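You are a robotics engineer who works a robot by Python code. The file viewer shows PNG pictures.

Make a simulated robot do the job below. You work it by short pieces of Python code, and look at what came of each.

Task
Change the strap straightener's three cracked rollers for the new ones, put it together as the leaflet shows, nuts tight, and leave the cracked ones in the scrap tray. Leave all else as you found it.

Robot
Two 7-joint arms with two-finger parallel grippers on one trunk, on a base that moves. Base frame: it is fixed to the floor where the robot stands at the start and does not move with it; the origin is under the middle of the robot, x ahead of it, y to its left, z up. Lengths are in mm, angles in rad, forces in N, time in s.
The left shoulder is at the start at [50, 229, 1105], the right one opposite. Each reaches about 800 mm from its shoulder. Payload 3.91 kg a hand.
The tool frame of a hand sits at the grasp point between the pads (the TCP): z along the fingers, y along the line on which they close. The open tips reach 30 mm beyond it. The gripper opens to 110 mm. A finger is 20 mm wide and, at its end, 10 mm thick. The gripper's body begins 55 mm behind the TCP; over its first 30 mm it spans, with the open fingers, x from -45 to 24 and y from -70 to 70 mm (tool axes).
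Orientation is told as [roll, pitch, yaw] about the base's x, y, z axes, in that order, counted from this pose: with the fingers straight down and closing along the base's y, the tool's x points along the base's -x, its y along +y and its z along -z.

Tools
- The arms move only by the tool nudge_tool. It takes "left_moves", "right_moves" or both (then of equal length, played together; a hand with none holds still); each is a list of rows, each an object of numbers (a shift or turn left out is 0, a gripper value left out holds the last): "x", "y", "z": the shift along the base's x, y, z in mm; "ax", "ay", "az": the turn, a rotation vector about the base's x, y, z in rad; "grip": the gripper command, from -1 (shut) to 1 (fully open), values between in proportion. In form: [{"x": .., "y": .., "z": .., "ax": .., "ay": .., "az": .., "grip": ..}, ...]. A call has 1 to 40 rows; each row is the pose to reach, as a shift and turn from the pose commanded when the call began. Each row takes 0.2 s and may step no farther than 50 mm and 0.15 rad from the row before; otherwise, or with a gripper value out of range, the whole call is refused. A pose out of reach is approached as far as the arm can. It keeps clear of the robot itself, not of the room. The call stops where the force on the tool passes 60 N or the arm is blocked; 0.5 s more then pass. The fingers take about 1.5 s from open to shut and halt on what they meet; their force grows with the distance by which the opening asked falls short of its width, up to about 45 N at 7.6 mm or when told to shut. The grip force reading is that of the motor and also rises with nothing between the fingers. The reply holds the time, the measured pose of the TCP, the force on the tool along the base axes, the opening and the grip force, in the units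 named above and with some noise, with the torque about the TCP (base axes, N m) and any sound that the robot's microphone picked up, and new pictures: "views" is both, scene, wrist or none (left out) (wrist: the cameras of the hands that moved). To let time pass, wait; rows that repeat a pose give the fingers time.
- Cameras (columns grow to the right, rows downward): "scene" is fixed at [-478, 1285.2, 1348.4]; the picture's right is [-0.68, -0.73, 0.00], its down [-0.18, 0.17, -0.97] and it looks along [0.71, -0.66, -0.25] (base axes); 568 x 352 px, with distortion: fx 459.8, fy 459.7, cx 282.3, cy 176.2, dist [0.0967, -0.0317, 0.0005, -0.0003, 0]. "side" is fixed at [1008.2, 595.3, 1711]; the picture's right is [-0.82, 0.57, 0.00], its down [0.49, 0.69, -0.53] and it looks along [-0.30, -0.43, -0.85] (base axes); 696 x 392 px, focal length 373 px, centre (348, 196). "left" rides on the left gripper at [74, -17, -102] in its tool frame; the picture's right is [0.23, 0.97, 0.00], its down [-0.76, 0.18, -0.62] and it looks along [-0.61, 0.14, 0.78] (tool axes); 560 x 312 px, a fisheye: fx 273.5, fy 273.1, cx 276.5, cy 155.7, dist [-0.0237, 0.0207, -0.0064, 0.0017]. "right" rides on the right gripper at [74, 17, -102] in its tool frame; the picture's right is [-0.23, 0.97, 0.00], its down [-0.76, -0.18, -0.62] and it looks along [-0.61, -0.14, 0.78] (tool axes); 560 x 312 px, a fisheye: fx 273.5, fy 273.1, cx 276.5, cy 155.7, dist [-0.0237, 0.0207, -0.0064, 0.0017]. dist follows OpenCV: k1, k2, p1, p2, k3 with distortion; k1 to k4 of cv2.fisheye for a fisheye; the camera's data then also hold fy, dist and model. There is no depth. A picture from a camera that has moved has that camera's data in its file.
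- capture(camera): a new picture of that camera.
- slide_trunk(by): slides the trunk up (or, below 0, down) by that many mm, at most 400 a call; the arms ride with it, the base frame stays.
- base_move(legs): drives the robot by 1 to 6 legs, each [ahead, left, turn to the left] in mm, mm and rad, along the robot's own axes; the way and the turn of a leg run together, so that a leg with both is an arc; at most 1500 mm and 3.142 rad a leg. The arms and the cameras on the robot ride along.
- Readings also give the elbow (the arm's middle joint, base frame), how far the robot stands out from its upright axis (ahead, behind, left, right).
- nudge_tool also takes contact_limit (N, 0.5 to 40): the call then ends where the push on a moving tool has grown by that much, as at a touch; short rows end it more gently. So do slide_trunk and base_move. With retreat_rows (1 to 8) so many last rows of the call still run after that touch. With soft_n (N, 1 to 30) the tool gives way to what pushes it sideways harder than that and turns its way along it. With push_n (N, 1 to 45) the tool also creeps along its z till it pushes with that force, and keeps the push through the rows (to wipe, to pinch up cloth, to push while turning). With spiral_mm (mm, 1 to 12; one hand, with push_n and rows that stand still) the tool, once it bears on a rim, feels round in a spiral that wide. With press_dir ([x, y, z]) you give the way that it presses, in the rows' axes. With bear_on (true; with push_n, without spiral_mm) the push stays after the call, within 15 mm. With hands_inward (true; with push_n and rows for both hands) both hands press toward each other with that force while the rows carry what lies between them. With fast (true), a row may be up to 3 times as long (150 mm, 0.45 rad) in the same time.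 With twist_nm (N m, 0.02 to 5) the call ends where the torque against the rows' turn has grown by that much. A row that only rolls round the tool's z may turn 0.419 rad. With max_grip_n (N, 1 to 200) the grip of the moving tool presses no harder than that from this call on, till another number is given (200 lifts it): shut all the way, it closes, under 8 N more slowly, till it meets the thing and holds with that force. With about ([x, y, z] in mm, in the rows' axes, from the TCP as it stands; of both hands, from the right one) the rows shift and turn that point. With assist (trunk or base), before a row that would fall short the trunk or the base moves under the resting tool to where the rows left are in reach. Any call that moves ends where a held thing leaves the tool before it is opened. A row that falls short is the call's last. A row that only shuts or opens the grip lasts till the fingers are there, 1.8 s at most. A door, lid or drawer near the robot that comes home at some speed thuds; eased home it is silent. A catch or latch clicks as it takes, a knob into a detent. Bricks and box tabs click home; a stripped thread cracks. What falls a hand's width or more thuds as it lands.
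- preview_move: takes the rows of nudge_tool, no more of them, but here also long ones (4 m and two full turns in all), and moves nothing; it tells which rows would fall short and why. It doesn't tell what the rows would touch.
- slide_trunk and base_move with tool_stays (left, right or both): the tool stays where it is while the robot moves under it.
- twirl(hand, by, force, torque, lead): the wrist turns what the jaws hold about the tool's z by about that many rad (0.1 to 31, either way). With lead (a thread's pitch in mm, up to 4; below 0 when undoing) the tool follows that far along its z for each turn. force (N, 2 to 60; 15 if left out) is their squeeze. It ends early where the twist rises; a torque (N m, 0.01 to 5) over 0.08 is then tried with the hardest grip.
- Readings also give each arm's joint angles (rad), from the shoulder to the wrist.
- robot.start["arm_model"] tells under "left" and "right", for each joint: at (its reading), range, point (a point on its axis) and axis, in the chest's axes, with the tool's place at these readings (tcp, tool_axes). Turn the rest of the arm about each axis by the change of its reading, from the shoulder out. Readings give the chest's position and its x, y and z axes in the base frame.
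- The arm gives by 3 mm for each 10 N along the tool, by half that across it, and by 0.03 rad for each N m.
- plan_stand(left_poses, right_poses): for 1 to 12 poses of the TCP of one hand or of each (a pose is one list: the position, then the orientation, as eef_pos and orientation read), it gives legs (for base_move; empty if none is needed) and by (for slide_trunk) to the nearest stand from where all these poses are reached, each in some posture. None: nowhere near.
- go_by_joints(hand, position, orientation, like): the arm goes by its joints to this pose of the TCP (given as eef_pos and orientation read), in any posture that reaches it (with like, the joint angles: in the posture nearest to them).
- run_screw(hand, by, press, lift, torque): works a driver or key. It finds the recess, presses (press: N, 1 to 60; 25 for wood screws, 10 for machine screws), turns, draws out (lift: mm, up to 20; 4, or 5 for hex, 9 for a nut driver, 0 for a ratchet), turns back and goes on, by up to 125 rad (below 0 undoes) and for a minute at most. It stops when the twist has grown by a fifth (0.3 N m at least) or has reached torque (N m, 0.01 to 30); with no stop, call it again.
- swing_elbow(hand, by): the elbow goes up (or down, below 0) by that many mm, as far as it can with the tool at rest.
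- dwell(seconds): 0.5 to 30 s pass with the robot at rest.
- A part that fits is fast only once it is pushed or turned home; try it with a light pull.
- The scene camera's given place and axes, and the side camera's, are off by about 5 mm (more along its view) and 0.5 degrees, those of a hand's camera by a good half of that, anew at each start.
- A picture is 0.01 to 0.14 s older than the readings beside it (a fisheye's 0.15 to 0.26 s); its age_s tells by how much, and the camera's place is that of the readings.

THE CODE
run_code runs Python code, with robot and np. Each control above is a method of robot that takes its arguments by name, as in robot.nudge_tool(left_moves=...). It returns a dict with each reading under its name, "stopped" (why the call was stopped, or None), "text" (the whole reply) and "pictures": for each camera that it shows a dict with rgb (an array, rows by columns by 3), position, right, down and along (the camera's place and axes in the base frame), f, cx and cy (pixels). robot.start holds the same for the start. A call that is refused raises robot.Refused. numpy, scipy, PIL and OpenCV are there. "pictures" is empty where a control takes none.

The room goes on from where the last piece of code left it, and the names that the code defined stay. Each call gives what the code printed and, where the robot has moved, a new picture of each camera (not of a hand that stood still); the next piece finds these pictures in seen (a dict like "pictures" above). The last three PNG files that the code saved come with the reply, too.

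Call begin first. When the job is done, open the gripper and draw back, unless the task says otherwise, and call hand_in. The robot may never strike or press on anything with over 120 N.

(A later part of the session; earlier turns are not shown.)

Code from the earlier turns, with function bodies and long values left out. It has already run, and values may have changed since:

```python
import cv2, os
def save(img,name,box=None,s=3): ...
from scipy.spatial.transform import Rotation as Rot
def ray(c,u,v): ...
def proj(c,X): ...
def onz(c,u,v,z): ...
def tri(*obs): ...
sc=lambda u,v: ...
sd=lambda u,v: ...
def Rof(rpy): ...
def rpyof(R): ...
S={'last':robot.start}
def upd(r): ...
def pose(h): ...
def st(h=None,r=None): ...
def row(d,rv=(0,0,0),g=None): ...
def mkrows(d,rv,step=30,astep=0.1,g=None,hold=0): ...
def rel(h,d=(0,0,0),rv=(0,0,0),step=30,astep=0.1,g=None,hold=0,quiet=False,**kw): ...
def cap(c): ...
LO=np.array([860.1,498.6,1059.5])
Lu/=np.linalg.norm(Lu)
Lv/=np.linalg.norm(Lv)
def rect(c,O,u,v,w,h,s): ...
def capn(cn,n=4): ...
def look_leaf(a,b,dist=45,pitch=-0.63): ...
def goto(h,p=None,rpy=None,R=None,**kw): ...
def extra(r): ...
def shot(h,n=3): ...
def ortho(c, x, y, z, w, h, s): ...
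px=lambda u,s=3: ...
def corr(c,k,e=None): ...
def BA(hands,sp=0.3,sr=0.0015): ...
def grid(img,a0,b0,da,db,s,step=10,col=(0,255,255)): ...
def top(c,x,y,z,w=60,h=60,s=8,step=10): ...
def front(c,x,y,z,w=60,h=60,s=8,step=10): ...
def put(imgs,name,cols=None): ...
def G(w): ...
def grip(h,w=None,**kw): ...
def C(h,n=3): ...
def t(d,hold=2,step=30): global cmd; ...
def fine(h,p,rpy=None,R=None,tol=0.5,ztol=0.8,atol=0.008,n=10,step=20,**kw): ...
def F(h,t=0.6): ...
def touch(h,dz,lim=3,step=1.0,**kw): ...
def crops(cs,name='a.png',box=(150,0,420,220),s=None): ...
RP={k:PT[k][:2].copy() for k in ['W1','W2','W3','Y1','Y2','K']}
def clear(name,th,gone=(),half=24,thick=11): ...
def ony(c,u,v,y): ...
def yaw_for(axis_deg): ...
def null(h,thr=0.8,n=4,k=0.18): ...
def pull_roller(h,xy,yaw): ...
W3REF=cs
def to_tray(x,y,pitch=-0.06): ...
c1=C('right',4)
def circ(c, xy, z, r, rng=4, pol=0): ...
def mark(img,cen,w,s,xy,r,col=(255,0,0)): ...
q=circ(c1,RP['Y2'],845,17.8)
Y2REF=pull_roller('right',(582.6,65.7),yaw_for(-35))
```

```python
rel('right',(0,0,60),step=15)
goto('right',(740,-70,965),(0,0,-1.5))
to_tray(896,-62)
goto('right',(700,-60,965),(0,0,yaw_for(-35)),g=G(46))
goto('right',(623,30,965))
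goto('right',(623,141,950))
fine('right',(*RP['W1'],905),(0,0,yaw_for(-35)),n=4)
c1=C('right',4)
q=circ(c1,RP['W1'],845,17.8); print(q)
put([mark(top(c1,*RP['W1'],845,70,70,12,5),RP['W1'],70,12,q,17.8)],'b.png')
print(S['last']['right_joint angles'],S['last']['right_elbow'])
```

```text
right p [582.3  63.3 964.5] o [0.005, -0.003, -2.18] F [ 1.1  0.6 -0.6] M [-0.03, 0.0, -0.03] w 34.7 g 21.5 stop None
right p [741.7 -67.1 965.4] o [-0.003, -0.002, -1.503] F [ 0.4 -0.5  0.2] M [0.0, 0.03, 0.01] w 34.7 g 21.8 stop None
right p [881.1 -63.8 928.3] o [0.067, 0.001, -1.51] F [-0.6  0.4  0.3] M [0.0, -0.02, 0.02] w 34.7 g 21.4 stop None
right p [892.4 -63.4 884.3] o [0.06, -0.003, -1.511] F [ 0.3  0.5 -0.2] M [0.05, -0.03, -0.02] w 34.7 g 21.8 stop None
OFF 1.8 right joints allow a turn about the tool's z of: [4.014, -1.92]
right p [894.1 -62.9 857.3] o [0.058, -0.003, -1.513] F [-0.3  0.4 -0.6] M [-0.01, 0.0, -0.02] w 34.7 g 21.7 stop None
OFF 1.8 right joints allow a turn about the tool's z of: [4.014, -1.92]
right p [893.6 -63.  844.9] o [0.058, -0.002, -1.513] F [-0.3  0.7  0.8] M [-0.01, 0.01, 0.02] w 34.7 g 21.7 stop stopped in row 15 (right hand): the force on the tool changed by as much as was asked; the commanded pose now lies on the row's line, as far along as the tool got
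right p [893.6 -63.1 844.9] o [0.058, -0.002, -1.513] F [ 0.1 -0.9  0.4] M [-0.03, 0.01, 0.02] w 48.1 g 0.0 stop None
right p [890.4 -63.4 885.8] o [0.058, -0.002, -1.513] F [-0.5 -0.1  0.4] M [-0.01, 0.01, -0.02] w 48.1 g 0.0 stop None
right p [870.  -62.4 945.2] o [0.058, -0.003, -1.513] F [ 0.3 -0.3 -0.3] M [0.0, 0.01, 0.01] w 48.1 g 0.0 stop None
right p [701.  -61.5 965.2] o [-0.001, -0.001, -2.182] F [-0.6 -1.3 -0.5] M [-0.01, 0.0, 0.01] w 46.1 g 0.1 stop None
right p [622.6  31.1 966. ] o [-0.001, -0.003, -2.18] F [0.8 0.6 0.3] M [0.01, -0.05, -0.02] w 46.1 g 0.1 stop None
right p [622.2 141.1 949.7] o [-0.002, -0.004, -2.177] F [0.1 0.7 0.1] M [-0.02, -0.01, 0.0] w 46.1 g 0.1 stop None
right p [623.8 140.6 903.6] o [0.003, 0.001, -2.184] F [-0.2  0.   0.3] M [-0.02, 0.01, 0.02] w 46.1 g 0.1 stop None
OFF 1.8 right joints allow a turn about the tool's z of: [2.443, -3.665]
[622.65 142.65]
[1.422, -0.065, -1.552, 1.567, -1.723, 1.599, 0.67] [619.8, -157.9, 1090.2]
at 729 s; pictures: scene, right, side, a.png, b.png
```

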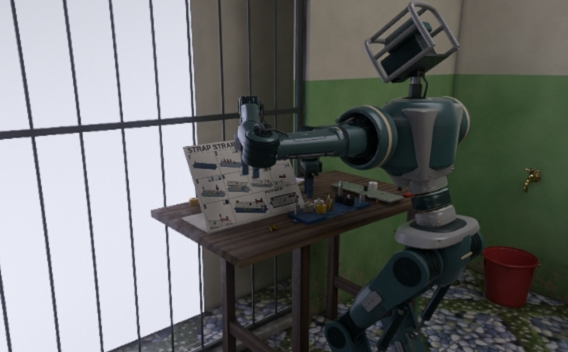

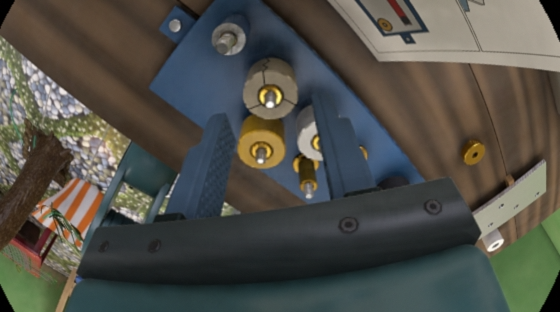

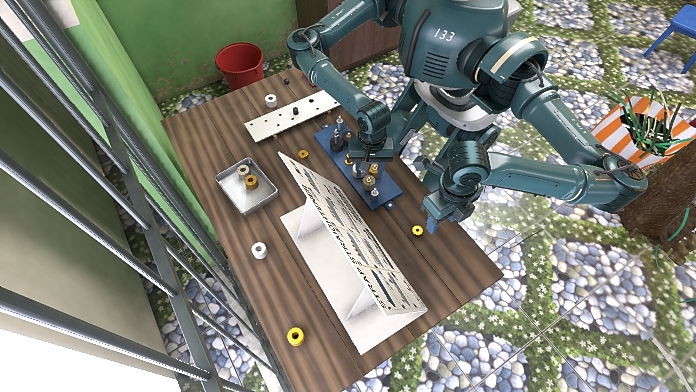

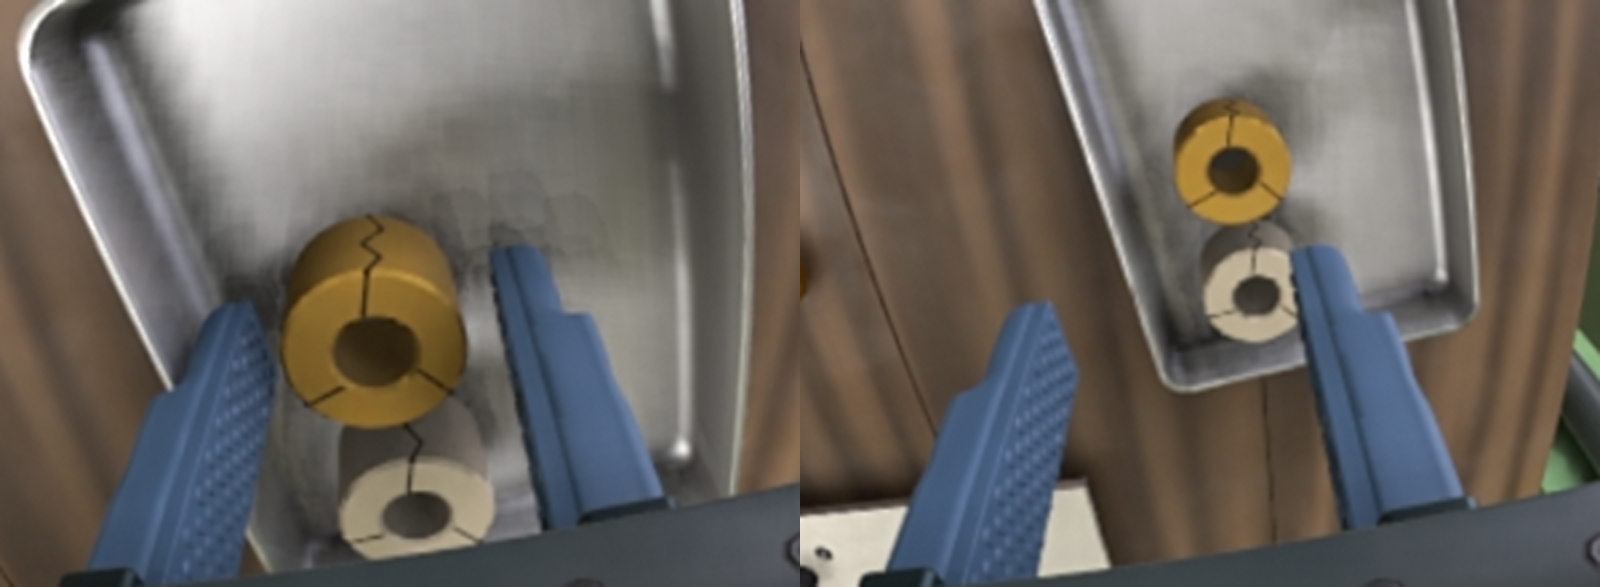

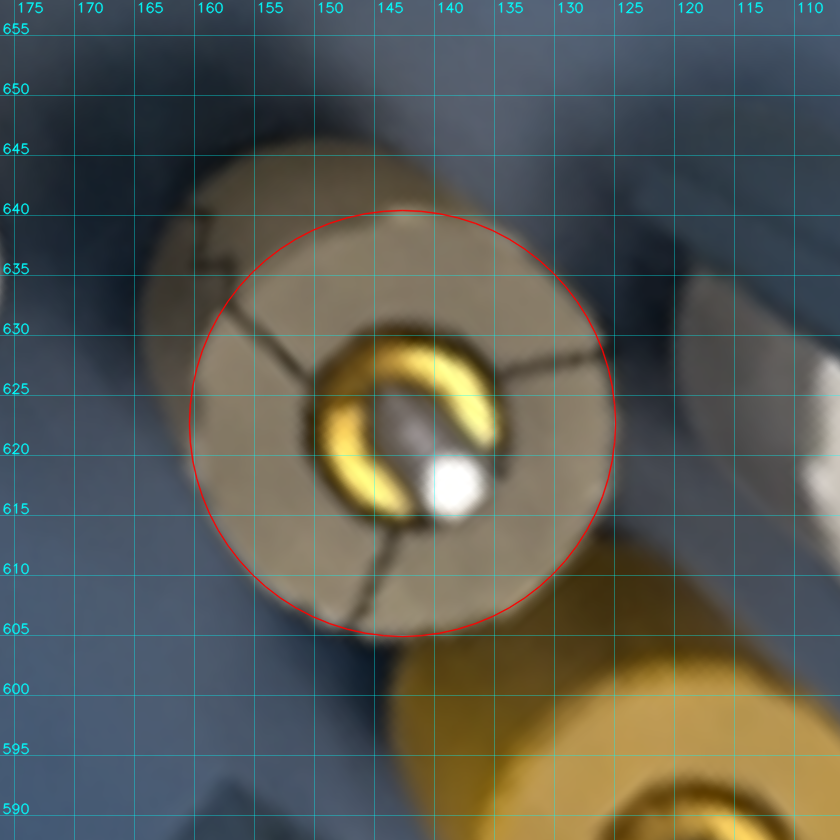

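```python
W1REF=pull_roller('right',(622.7,141.9),yaw_for(-35))
```

```text
right p [622.2 141.9 878.1] o [0.003, 0.001, -2.184] F [ 0.2  0.1 -0.1] M [-0.02, 0.05, 0.01] w 46.1 g 0.1 stop None
right p [622.3 144.5 858.3] o [-0.004, -0.004, -2.182] F [-1.3 -0.5 -0.2] M [0.03, -0.03, 0.04] w 46.1 g 0.0 stop None
OFF 2.6 right joints allow a turn about the tool's z of: [2.618, -3.665]
right p [622.4 144.  858.2] o [-0.002, -0.004, -2.18] F [0.2 0.  0. ] M [-0.01, -0.01, 0.03] w 35.0 g 26.3 stop None
null 0 [ 0.08 -0.01 -0.02] [622.4, 144.0, 858.2]
null 0 [ 0.03  0.02 -0.44] [621.4, 142.8, 868.4]
null 0 [-0.36  0.35 -0.44] [621.2, 142.0, 881.9]
null 0 [ 0.19 -0.01 -0.48] [621.6, 142.9, 904.3]
at 747 s; pictures: scene, right, side, a.png
```

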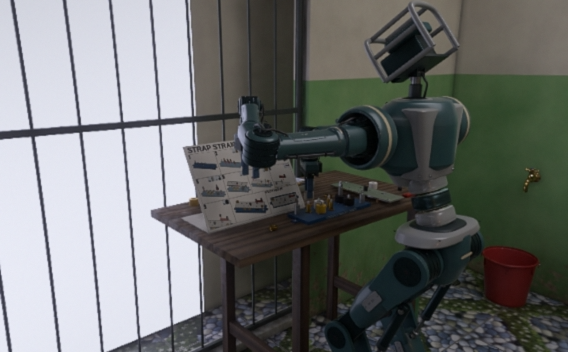

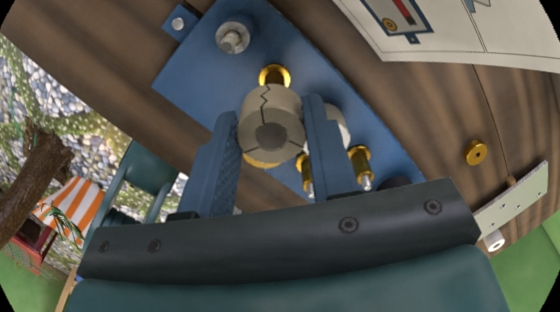

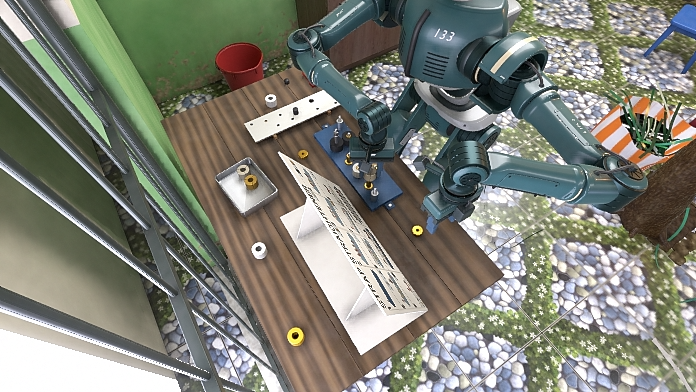

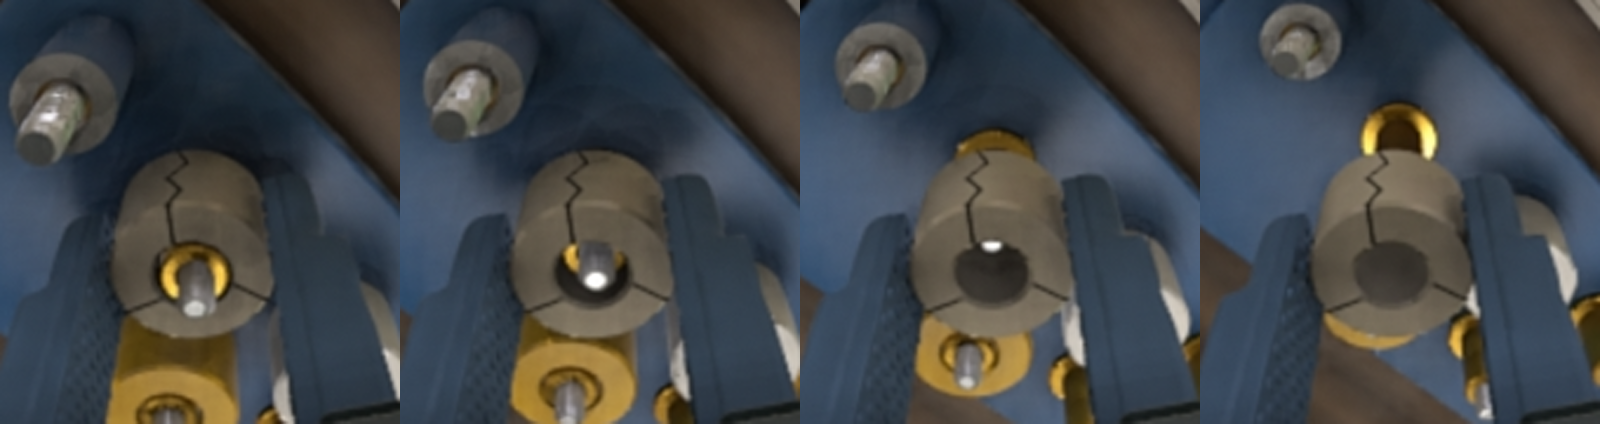

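```python
rel('right',(0,0,60),step=15)
goto('right',(623,20,965))
goto('right',(740,-70,965),(0,0,-1.5))
goto('right',(870,-70,935),(0.06,0,-1.51))
to_tray(892,-20,pitch=-0.1)
goto('right',(860,-80,945))
goto('right',(700,-120,980),(0,0,-1.5))
```

```text
right p [621.7 142.8 962.8] o [-0.004, -0.004, -2.18] F [-0.3  0.  -1.3] M [0.0, -0.01, 0.0] w 35.0 g 26.2 stop None
right p [622.4  19.3 966.3] o [-0.003, -0.001, -2.18] F [-0.3 -0.3  0.5] M [0.01, -0.01, 0.01] w 35.0 g 26.0 stop None
right p [742.5 -67.9 963.2] o [0.004, -0.001, -1.504] F [ 0.3 -0.4 -0.5] M [0.02, -0.01, 0.0] w 35.0 g 26.1 stop None
right p [867.9 -71.4 935.7] o [0.06, -0.003, -1.507] F [-0.5  0.5  0.6] M [0.0, 0.01, 0.01] w 35.0 g 26.5 stop None
right p [880.  -23.1 930. ] o [0.095, -0.005, -1.514] F [-0.1  0.4 -0.2] M [0.0, -0.02, 0.0] w 35.0 g 26.0 stop None
right p [887.7 -19.5 884.2] o [0.103, -0.007, -1.515] F [-0.8  0.2 -0.9] M [0.0, -0.03, 0.02] w 35.0 g 26.4 stop None
right p [888.3 -20.  855.2] o [0.095, -0.005, -1.509] F [ 0.  -0.3  0.3] M [0.04, 0.0, 0.01] w 35.0 g 26.2 stop None
right p [888.9 -21.1 845.7] o [0.097, -0.005, -1.509] F [-0.4  0.   0.2] M [-0.01, 0.0, 0.02] w 35.0 g 26.5 stop stopped in row 15 (right hand): the force on the tool changed by as much as was asked; the commanded pose now lies on the row's line, as far along as the tool got
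right p [888.9 -21.1 845.6] o [0.095, -0.005, -1.509] F [ 0.5 -0.3 -0.8] M [0.0, -0.02, 0.0] w 47.7 g 0.0 stop None
right p [885.9 -20.8 885.3] o [0.097, -0.005, -1.509] F [0.7 0.4 0.6] M [-0.05, -0.01, 0.0] w 47.7 g 0.0 stop None
right p [865.5 -21.3 945.8] o [0.097, -0.005, -1.509] F [ 0.2  0.3 -0.5] M [-0.02, -0.01, -0.01] w 47.7 g 0.0 stop None
right p [861.7 -79.7 943.5] o [0.097, -0.005, -1.508] F [0.7 0.4 0.2] M [0.01, -0.01, 0.0] w 47.7 g 0.0 stop None
right p [ 698.1 -119.9  979.1] o [0.009, -0.003, -1.498] F [-0.2  0.8 -0.6] M [-0.01, -0.03, 0.0] w 47.7 g 0.0 stop None
at 767 s; pictures: scene, right, side, a.png
```

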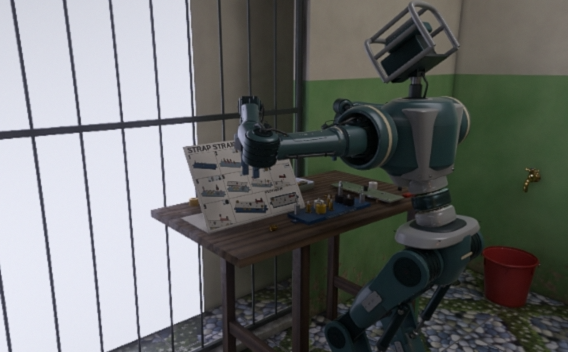

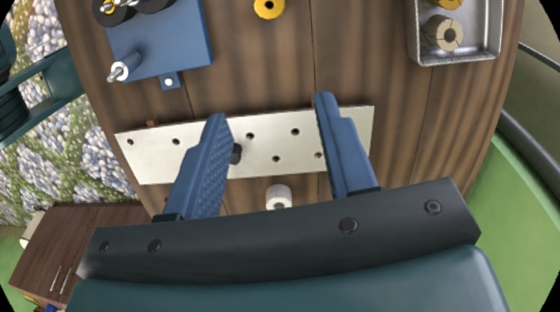

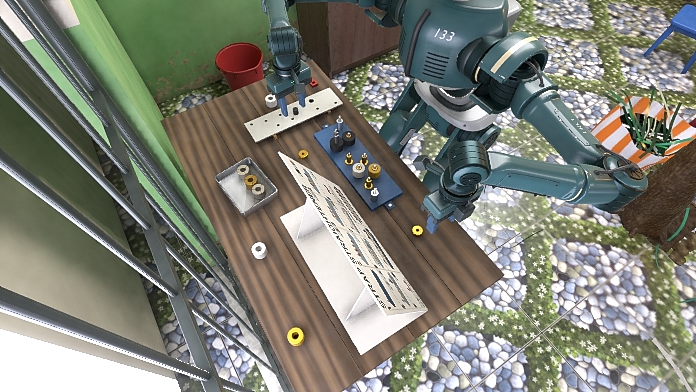

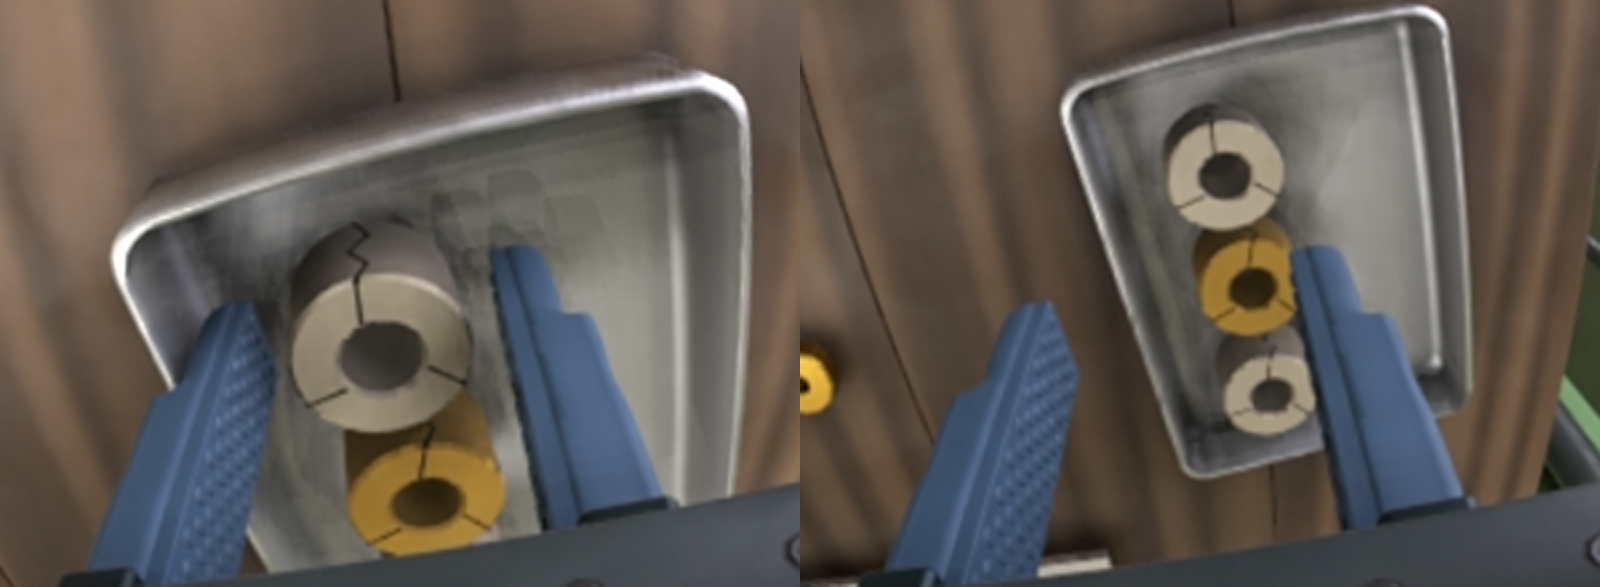

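```python
goto('right',(684,-327,950),(0,0,yaw_for(30)),g=G(54))
fine('right',(684,-327,885),(0,0,yaw_for(30)),n=3)
c1=C('right',4)
q=circ(c1,(684,-327),828,17.8,rng=6); print(q)
put([mark(top(c1,684,-327,828,70,70,12,5),(684,-327),70,12,q,17.8)],'b.png')
```

```text
right p [ 684.7 -325.1  951.5] o [-0.008, 0.007, -1.049] F [-0.2 -0.3 -0.1] M [-0.02, 0.0, 0.01] w 53.6 g 0.1 stop None
right p [ 682.9 -326.4  885. ] o [-0.001, 0.0, -1.049] F [ 0.  -0.9 -0.6] M [0.02, 0.03, 0.01] w 53.6 g 0.0 stop None
[ 685.75 -324.75]
at 771 s; pictures: scene, right, side, b.png
```

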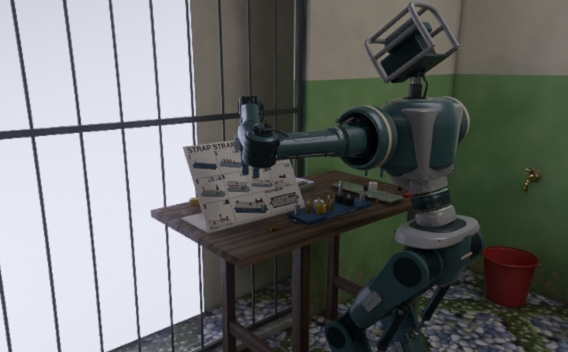

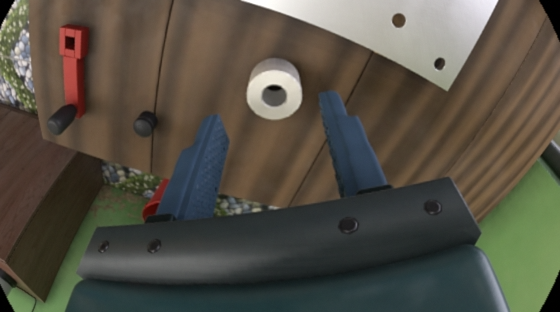

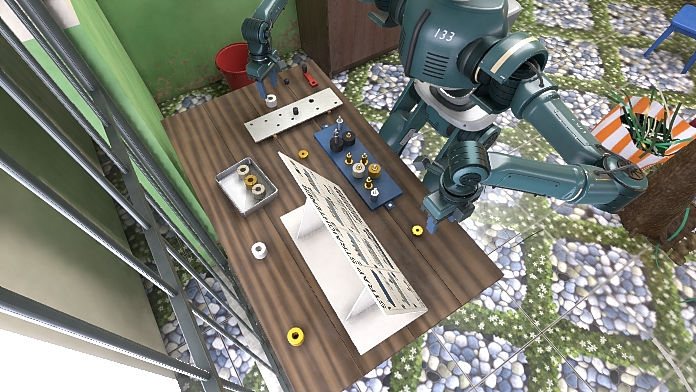

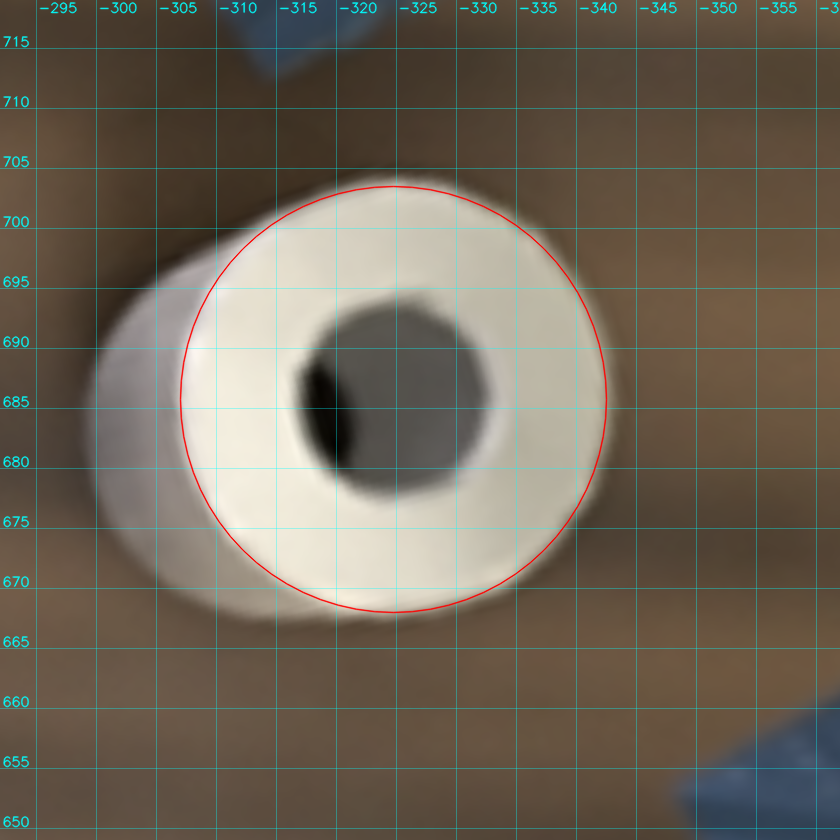

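```python
def pick_roller(h,xy,yaw,z=843):
    fine(h,(*xy,865),(0,0,yaw),n=2,contact_limit=5)
    r=fine(h,(*xy,z),(0,0,yaw),n=6,contact_limit=5)
    assert not r['stopped']
    grip(h,None,max_grip_n=25); F(h)
    c=C(h,4); p,R=pose(h)
    q=circ(c,p[:2],828,18,rng=4)
    off=R.T@(np.r_[q,828]-p); print('in hand',off)
    put([mark(top(c,*p[:2],828,60,60,10,5),p[:2],60,10,q,18)],'a.png')
    return off
off=pick_roller('right',(685.8,-325.1),yaw_for(30))
rel('right',(0,0,30),step=8); goto('right',(685,-325,965))
goto('right',(618,37,965),(0,0,yaw_for(30)))
# look at the pin from a little aside, so that the roller does not hide it
Rw=Rof((0,0,yaw_for(30)))
fine('right',np.r_[RP['W3'],915]-Rw@[22,0,0],R=Rw,n=3)
c1=C('right',4)
put([top(c1,*RP['W3'],z,50,50,14,5) for z in (856,845)],'b.png')
```

```text
right p [ 685.7 -324.4  865.5] o [0.002, -0.002, -1.043] F [ 0.3 -0.2  0.2] M [0.02, -0.01, -0.02] w 53.6 g 0.0 stop None
right p [ 683.9 -325.   842.2] o [0.0, 0.001, -1.053] F [-0.3  0.7 -0.2] M [0.01, -0.04, -0.01] w 53.6 g 0.1 stop None
OFF 2.1 right joints allow a turn about the tool's z of: [4.363, -1.396]
right p [ 683.9 -325.   842.2] o [0.0, 0.001, -1.053] F [-0.3  0.3  0. ] M [-0.02, 0.05, 0.0] w 34.5 g 26.8 stop None
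right mean F [ 0.1  -0.34  0.13] M [-0.03, 0.03, 0.0] p [683.9, -325.0, 842.2]
in hand [ 0.82  1.05 14.2 ]
right p [ 685.1 -326.   873.6] o [0.0, 0.001, -1.053] F [-0.6  0.   0. ] M [0.03, 0.02, -0.02] w 34.5 g 26.6 stop None
right p [ 684.4 -327.1  963. ] o [0.0, 0.001, -1.053] F [ 0.4 -0.1 -0.4] M [-0.01, -0.05, 0.01] w 34.0 g 26.9 stop None
right p [617.   39.3 966.3] o [-0.005, 0.005, -1.046] F [ 0.6 -0.2 -0.6] M [0.02, 0.0, -0.01] w 34.0 g 26.6 stop None
right p [630.5  17.8 914.9] o [0.008, -0.002, -1.045] F [ 0.6  0.  -1.1] M [-0.03, 0.03, 0.0] w 34.0 g 26.3 stop None
OFF 1.5 right joints allow a turn about the tool's z of: [3.491, -2.443]
at 787 s; pictures: scene, right, side, a.png, b.png
```

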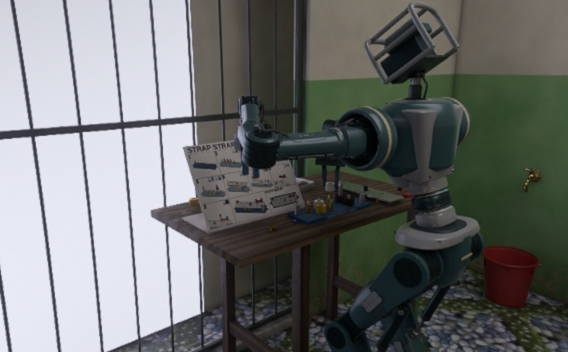

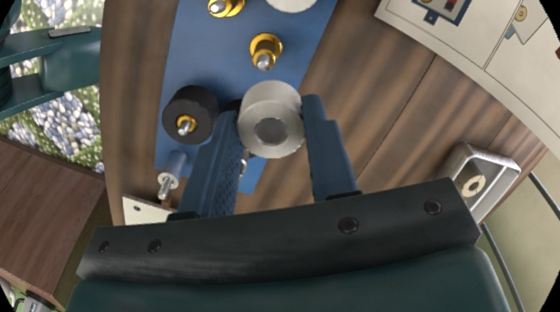

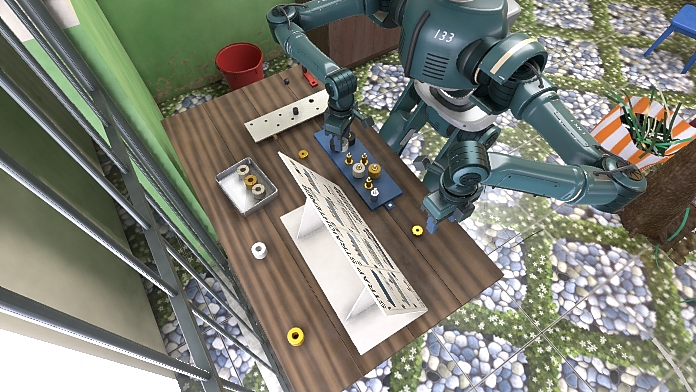

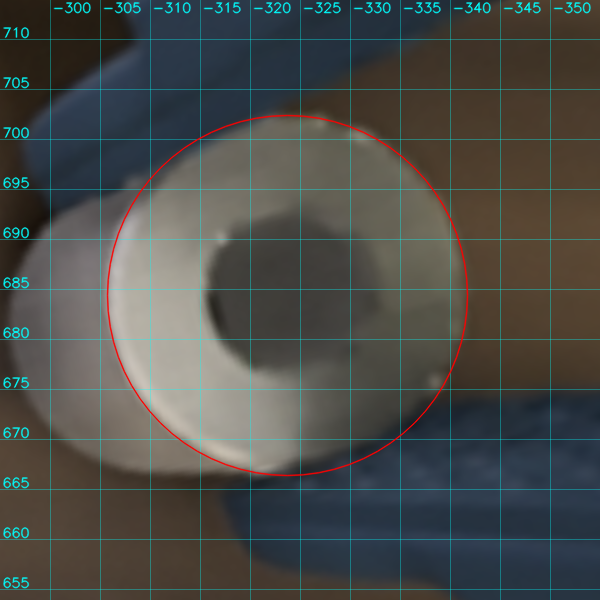

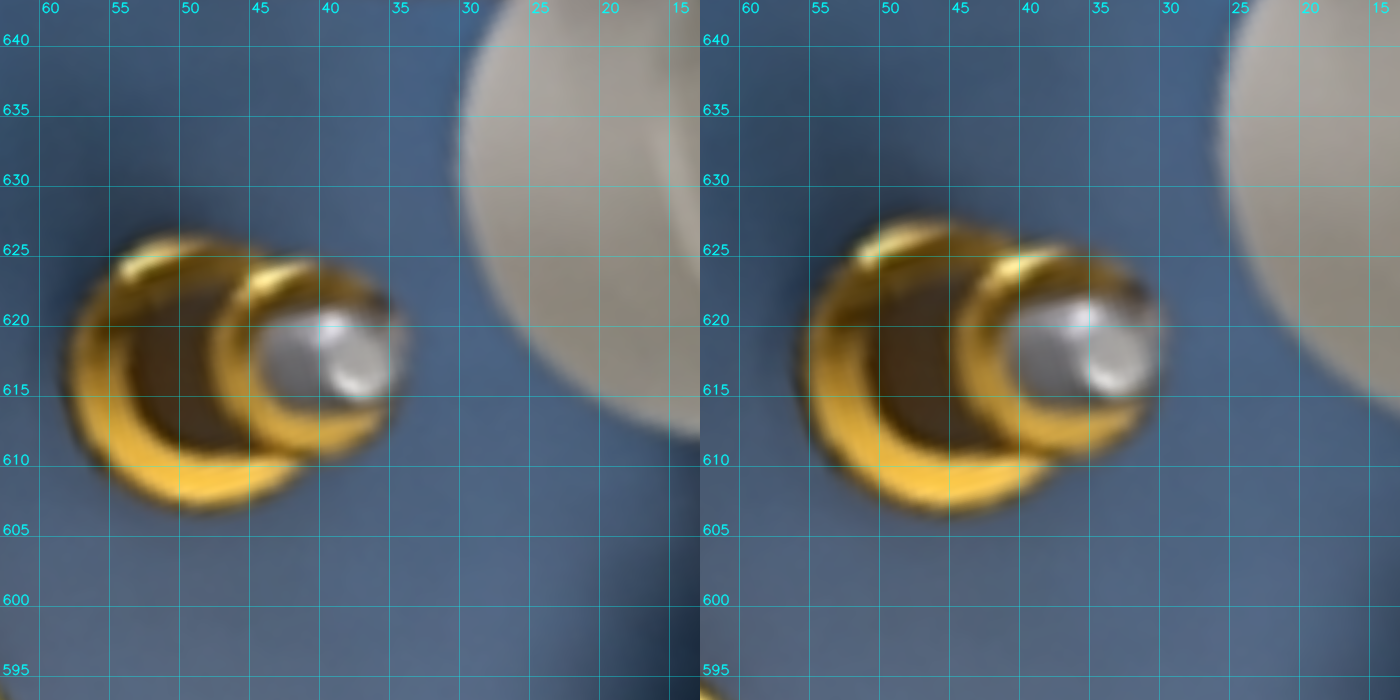

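```python
for nm,ref in (('W3',W3REF),('Y2',Y2REF),('W1',W1REF)):
    c=ref[0];p,R=c['tcp'];q=circ(c,p[:2],845,18,rng=4);print(nm,p,q,R.T@(np.r_[q,845]-p))
def set_roller(h,xy,yaw,off):
    R=Rof((0,0,yaw)); t=np.array(xy)-(R@off)[:2]; z0=845+off[2]
    fine(h,(*t,z0+44),R=R,n=3)
    r=fine(h,(*t,z0+32),R=R,n=8,tol=0.45,contact_limit=3)
    c1=C(h)
    r=touch(h,12,2.5); null(h)
    if pose(h)[0][2]<z0+24:
        r=touch(h,26,3); null(h)
    print('z above seat',pose(h)[0][2]-z0)
    crops([c1,C(h)],box=(190,20,360,200))
set_roller('right',(618.2,38.2),yaw_for(30),off)
```

```text
W3 [617.6  38.1 859.4] [618.35  39.85] [ 1.11  1.45 14.41]
Y2 [582.7  65.8 857.9] [583.2   66.05] [ 0.49  0.19 12.9 ]
W1 [622.4 144.  858.2] [623.65 143.25] [ 0.15  1.48 13.2 ]
right p [617.   37.  903.1] o [-0.003, -0.005, -1.047] F [-0.1 -0.5  0.4] M [0.0, 0.01, -0.01] w 34.0 g 26.7 stop None
right p [618.4  39.2 892.3] o [0.005, -0.002, -1.047] F [-0.9 -0.2 -0.2] M [0.0, -0.02, 0.02] w 34.0 g 26.3 stop None
OFF 2.6 right joints allow a turn about the tool's z of: [3.491, -2.443]
right p [618.1  37.  880. ] o [0.003, 0.0, -1.047] F [ 0.1  0.1 -0.6] M [-0.01, -0.03, -0.03] w 34.0 g 26.3 stop None
null 0 [-0.52 -0.2  -0.52] [618.2, 37.0, 880.1]
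right p [616.9  36.6 860.9] o [0.003, -0.002, -1.047] F [0.2 0.3 1.1] M [-0.02, 0.01, 0.02] w 34.0 g 26.4 stop stopped in row 21 (right hand): the force on the tool changed by as much as was asked; the commanded pose now lies on the row's line, as far along as the tool got
null 0 [0.02 0.03 0.15] [617.0, 36.6, 860.9]
z above seat 1.6991684433692171
at 803 s; pictures: scene, right, side, a.png
```

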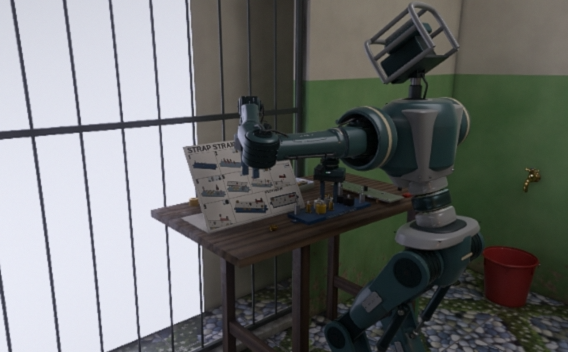

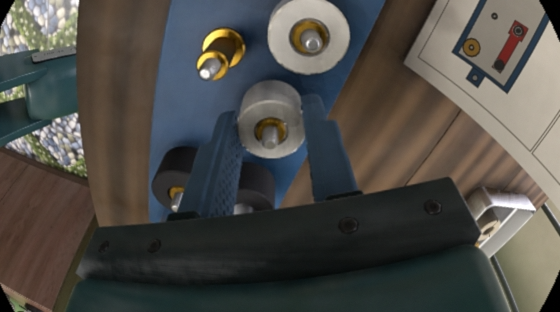

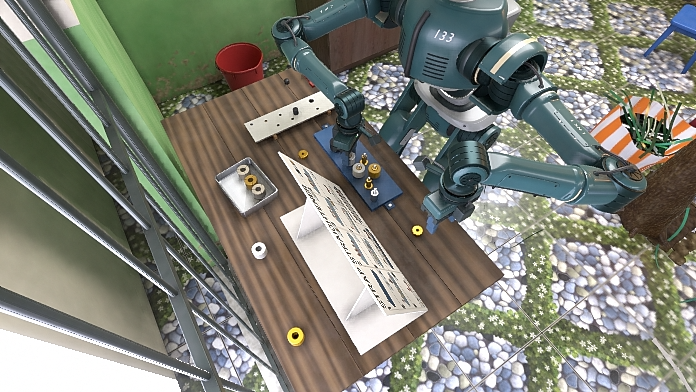

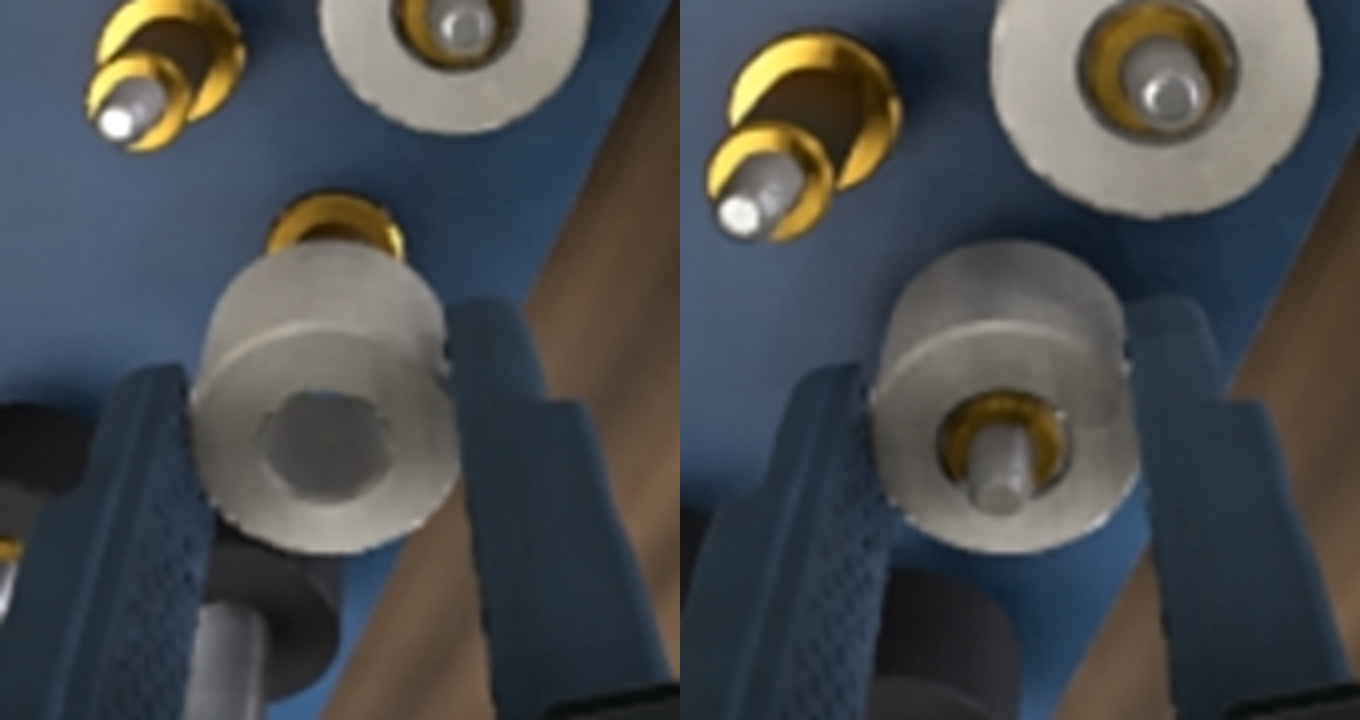

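```python
grip('right',46)
rel('right',(0,0,40),step=4,contact_limit=4)
c1=C('right')
rel('right',(0,0,65),step=20)
crops([c1],box=(130,0,430,200))
goto('right',(740,-90,965),(0,0,-np.pi/2),g=G(54))
goto('right',(850,-130,965))
goto('left',(560,400,1040))
r=upd(robot.base_move(legs=[[0,-110,0]],tool_stays='right')); print(r['robot x, y, heading'],r['stopped'],r['right_elbow'],r['stands out']); st()
r=upd(robot.base_move(legs=[[0,0,0.52]],tool_stays='right')); print(r['robot x, y, heading'],r['stopped'],r['right_elbow'],r['stands out']); st()
```

```text
right p [617.4  36.7 860.8] o [0.003, -0.002, -1.047] F [-0.4  0.   0. ] M [0.01, 0.0, 0.0] w 46.3 g 0.0 stop None
right p [618.4  38.3 900.1] o [0.005, -0.002, -1.047] F [ 0.3 -0.3 -0.1] M [0.01, -0.01, 0.05] w 46.3 g 0.1 stop None
right p [618.7  37.3 965.8] o [0.003, -0.001, -1.045] F [0.2 0.1 0.5] M [0.05, 0.02, 0.01] w 46.3 g 0.0 stop None
right p [738.5 -91.1 964.3] o [-0.007, 0.004, -1.571] F [0.1 0.5 0.7] M [0.03, 0.01, -0.01] w 54.3 g 0.1 stop None
right p [ 850.6 -129.5  963.9] o [-0.007, 0.004, -1.57] F [ 0.1 -0.1  0.2] M [-0.01, 0.01, -0.04] w 54.3 g 0.2 stop None
left p [ 559.3  399.  1037.5] o [-0.003, 0.002, 1.523] F [ 0.  -0.1 -0.1] M [-0.01, 0.03, -0.01] w 45.0 g 0.0 stop None
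[265.3, -80.6, 0.001] None [629.2, -327.7, 1127.6] [643.0, 295.0, 602.0, 312.0]
left p [ 558.8  287.3 1037.8] o [0.001, 0.002, 1.523] F [-0.9 -0.5  0.8] M [-0.01, 0.01, 0.0] w 45.0 g 0.1 stop None
right p [ 850.7 -129.2  963.6] o [-0.005, 0.002, -1.567] F [ 0.4  0.5 -0.3] M [-0.04, -0.02, 0.01] w 54.3 g 0.0 stop None
[265.2, -81.6, 0.52] None [703.4, -388.3, 1118.1] [561.0, 295.0, 602.0, 550.0]
left p [ 337.9  385.6 1038.5] o [-0.002, 0.001, 2.041] F [-0.9 -0.1 -0.4] M [0.01, 0.02, 0.02] w 45.0 g 0.1 stop None
right p [ 851.2 -129.8  963.3] o [-0.003, 0.002, -1.566] F [-0.1 -0.6 -0.9] M [-0.04, 0.01, -0.01] w 54.3 g 0.2 stop None
at 819 s; pictures: scene, right, left, side, a.png
```

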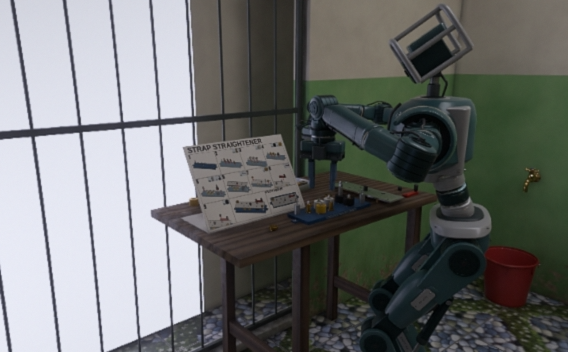

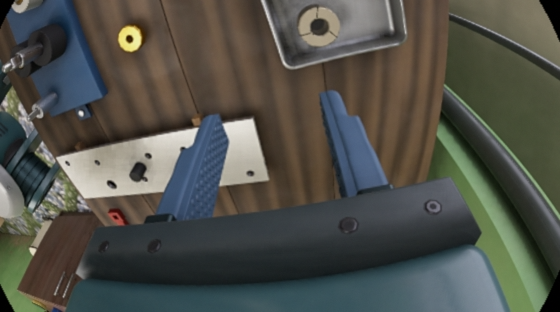

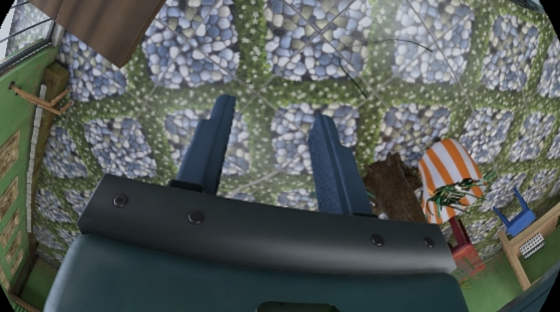

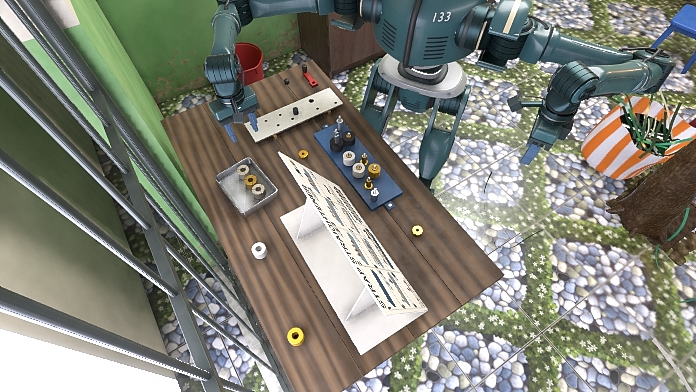

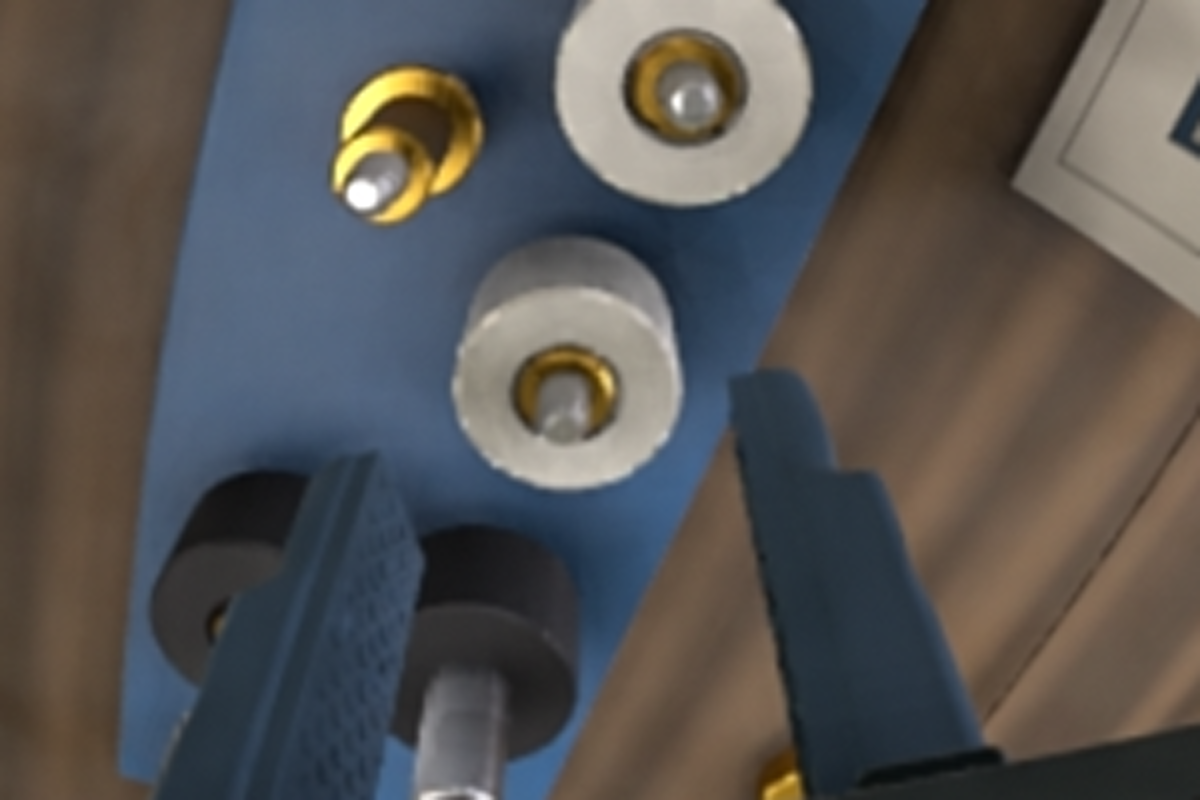

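```python
r=upd(robot.base_move(legs=[[0,0,0.52],[15,-26,0]],tool_stays='right')); print(r['robot x, y, heading'],r['stopped'],r['right_elbow'],r['stands out']); st()
p,R=pose('right')
print(robot.preview_move(right_moves=[row(np.array(q)-p) for q in [(965,-60,950),(972,40,930),(972,132,900),(972,132,843)]])['text'])
goto('right',(965,-70,950),(0,0,-np.pi/2),step=20); print(S['last']['right_elbow'])
goto('right',(975,20,930),step=15); print(S['last']['right_elbow'])
```

```text
[268.3, -81.0, 1.034] stopped in leg 2: the robot was blocked (the scanner: something stands in the base's way); the commanded pose is now the measured one [694.3, -387.9, 1151.0] [353.0, 295.0, 601.0, 589.0]
left p [  99.8  360.3 1038.8] o [0.0, 0.0, 2.556] F [-0.4  0.5  0.4] M [0.03, 0.02, -0.04] w 45.0 g 0.1 stop stopped in leg 2: the robot was blocked (the scanner: something stands in the base's way); the commanded pose is now the measured one
right p [ 851.6 -129.9  963.5] o [-0.006, 0.0, -1.57] F [-0.2  0.3  0.4] M [0.04, 0.01, -0.01] w 54.3 g 0.1 stop stopped in leg 2: the robot was blocked (the scanner: something stands in the base's way); the commanded pose is now the measured one
every row is in reach
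right p [964.8 -70.9 950.2] o [0.001, 0.0, -1.57] F [-0.1 -0.7  0.3] M [-0.03, 0.01, -0.05] w 54.3 g 0.1 stop None
[764.0, -294.7, 1128.7]
right p [974.9  20.  929.5] o [0.003, 0.0, -1.57] F [ 0.4 -0.6  0. ] M [-0.01, -0.03, 0.01] w 54.3 g 0.0 stop None
[792.2, -220.4, 1107.3]
at 829 s; pictures: scene, right, left, side
```

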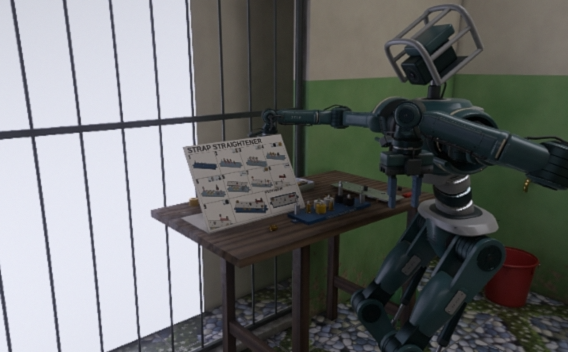

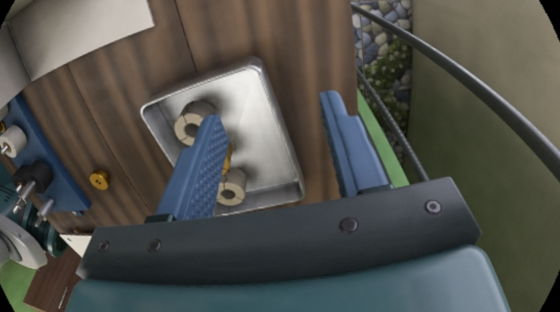

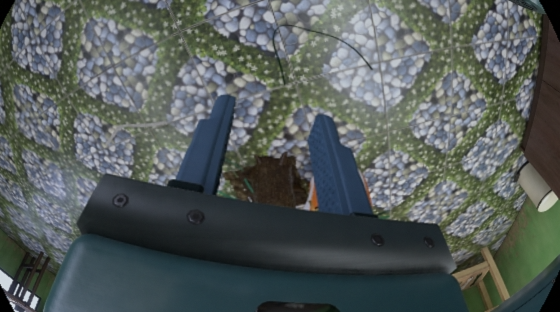

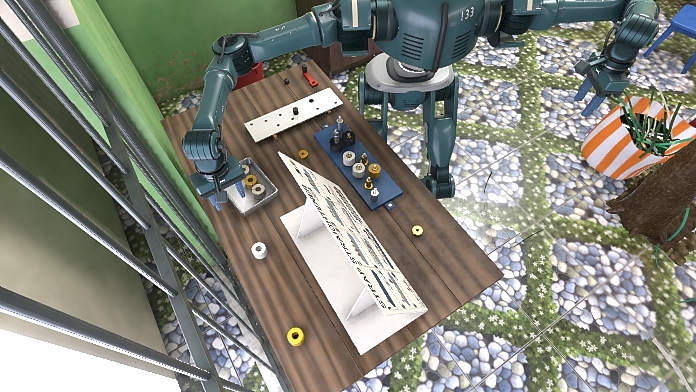

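```python
LTR=np.array([835.8,81,1060.9]); LTL=LO.copy(); LBR=LTR+Lv*298; LBL=LTL+Lv*298
def arm_clear(h):
    p,R=pose(h); w=p-190*R[:,2]; e=np.array(S['last'][h+'_elbow'])
    a,b=np.meshgrid(np.linspace(0,418,43),np.linspace(0,298,31)); L=LO+a.reshape(-1,1)*Lu+b.reshape(-1,1)*Lv
    def seg(A,B):
        t=np.clip((L-A)@(B-A)/((B-A)@(B-A)),0,1); return np.linalg.norm(L-A-t[:,None]*(B-A),axis=1).min()
    print('elbow',e,'forearm axis to leaflet',round(seg(e,w)),'hand axis',round(seg(w,p)))
goto('right',(975,70,900),step=10,contact_limit=6); arm_clear('right')
goto('right',(974,105,885),step=8,contact_limit=6); arm_clear('right')
c1=C('right'); save(capn('side'),'b.png',(160,80,340,280),5)
put([top(c1,970,135,828,100,100,8,10)],'a.png')
```

```text
right p [976.2  70.3 901.5] o [0.003, 0.0, -1.568] F [ 0.1  0.1 -0.2] M [0.01, 0.0, -0.01] w 54.3 g 0.0 stop None
elbow [ 797.7 -170.2 1096.5] forearm axis to leaflet 123 hand axis 140
right p [973.7 104.1 883.4] o [0.003, 0.0, -1.57] F [-0.1  0.   0.2] M [0.04, -0.01, 0.0] w 54.3 g 0.0 stop None
elbow [ 796.2 -135.8 1092. ] forearm axis to leaflet 99 hand axis 136
at 834 s; pictures: scene, right, side, b.png, a.png
```

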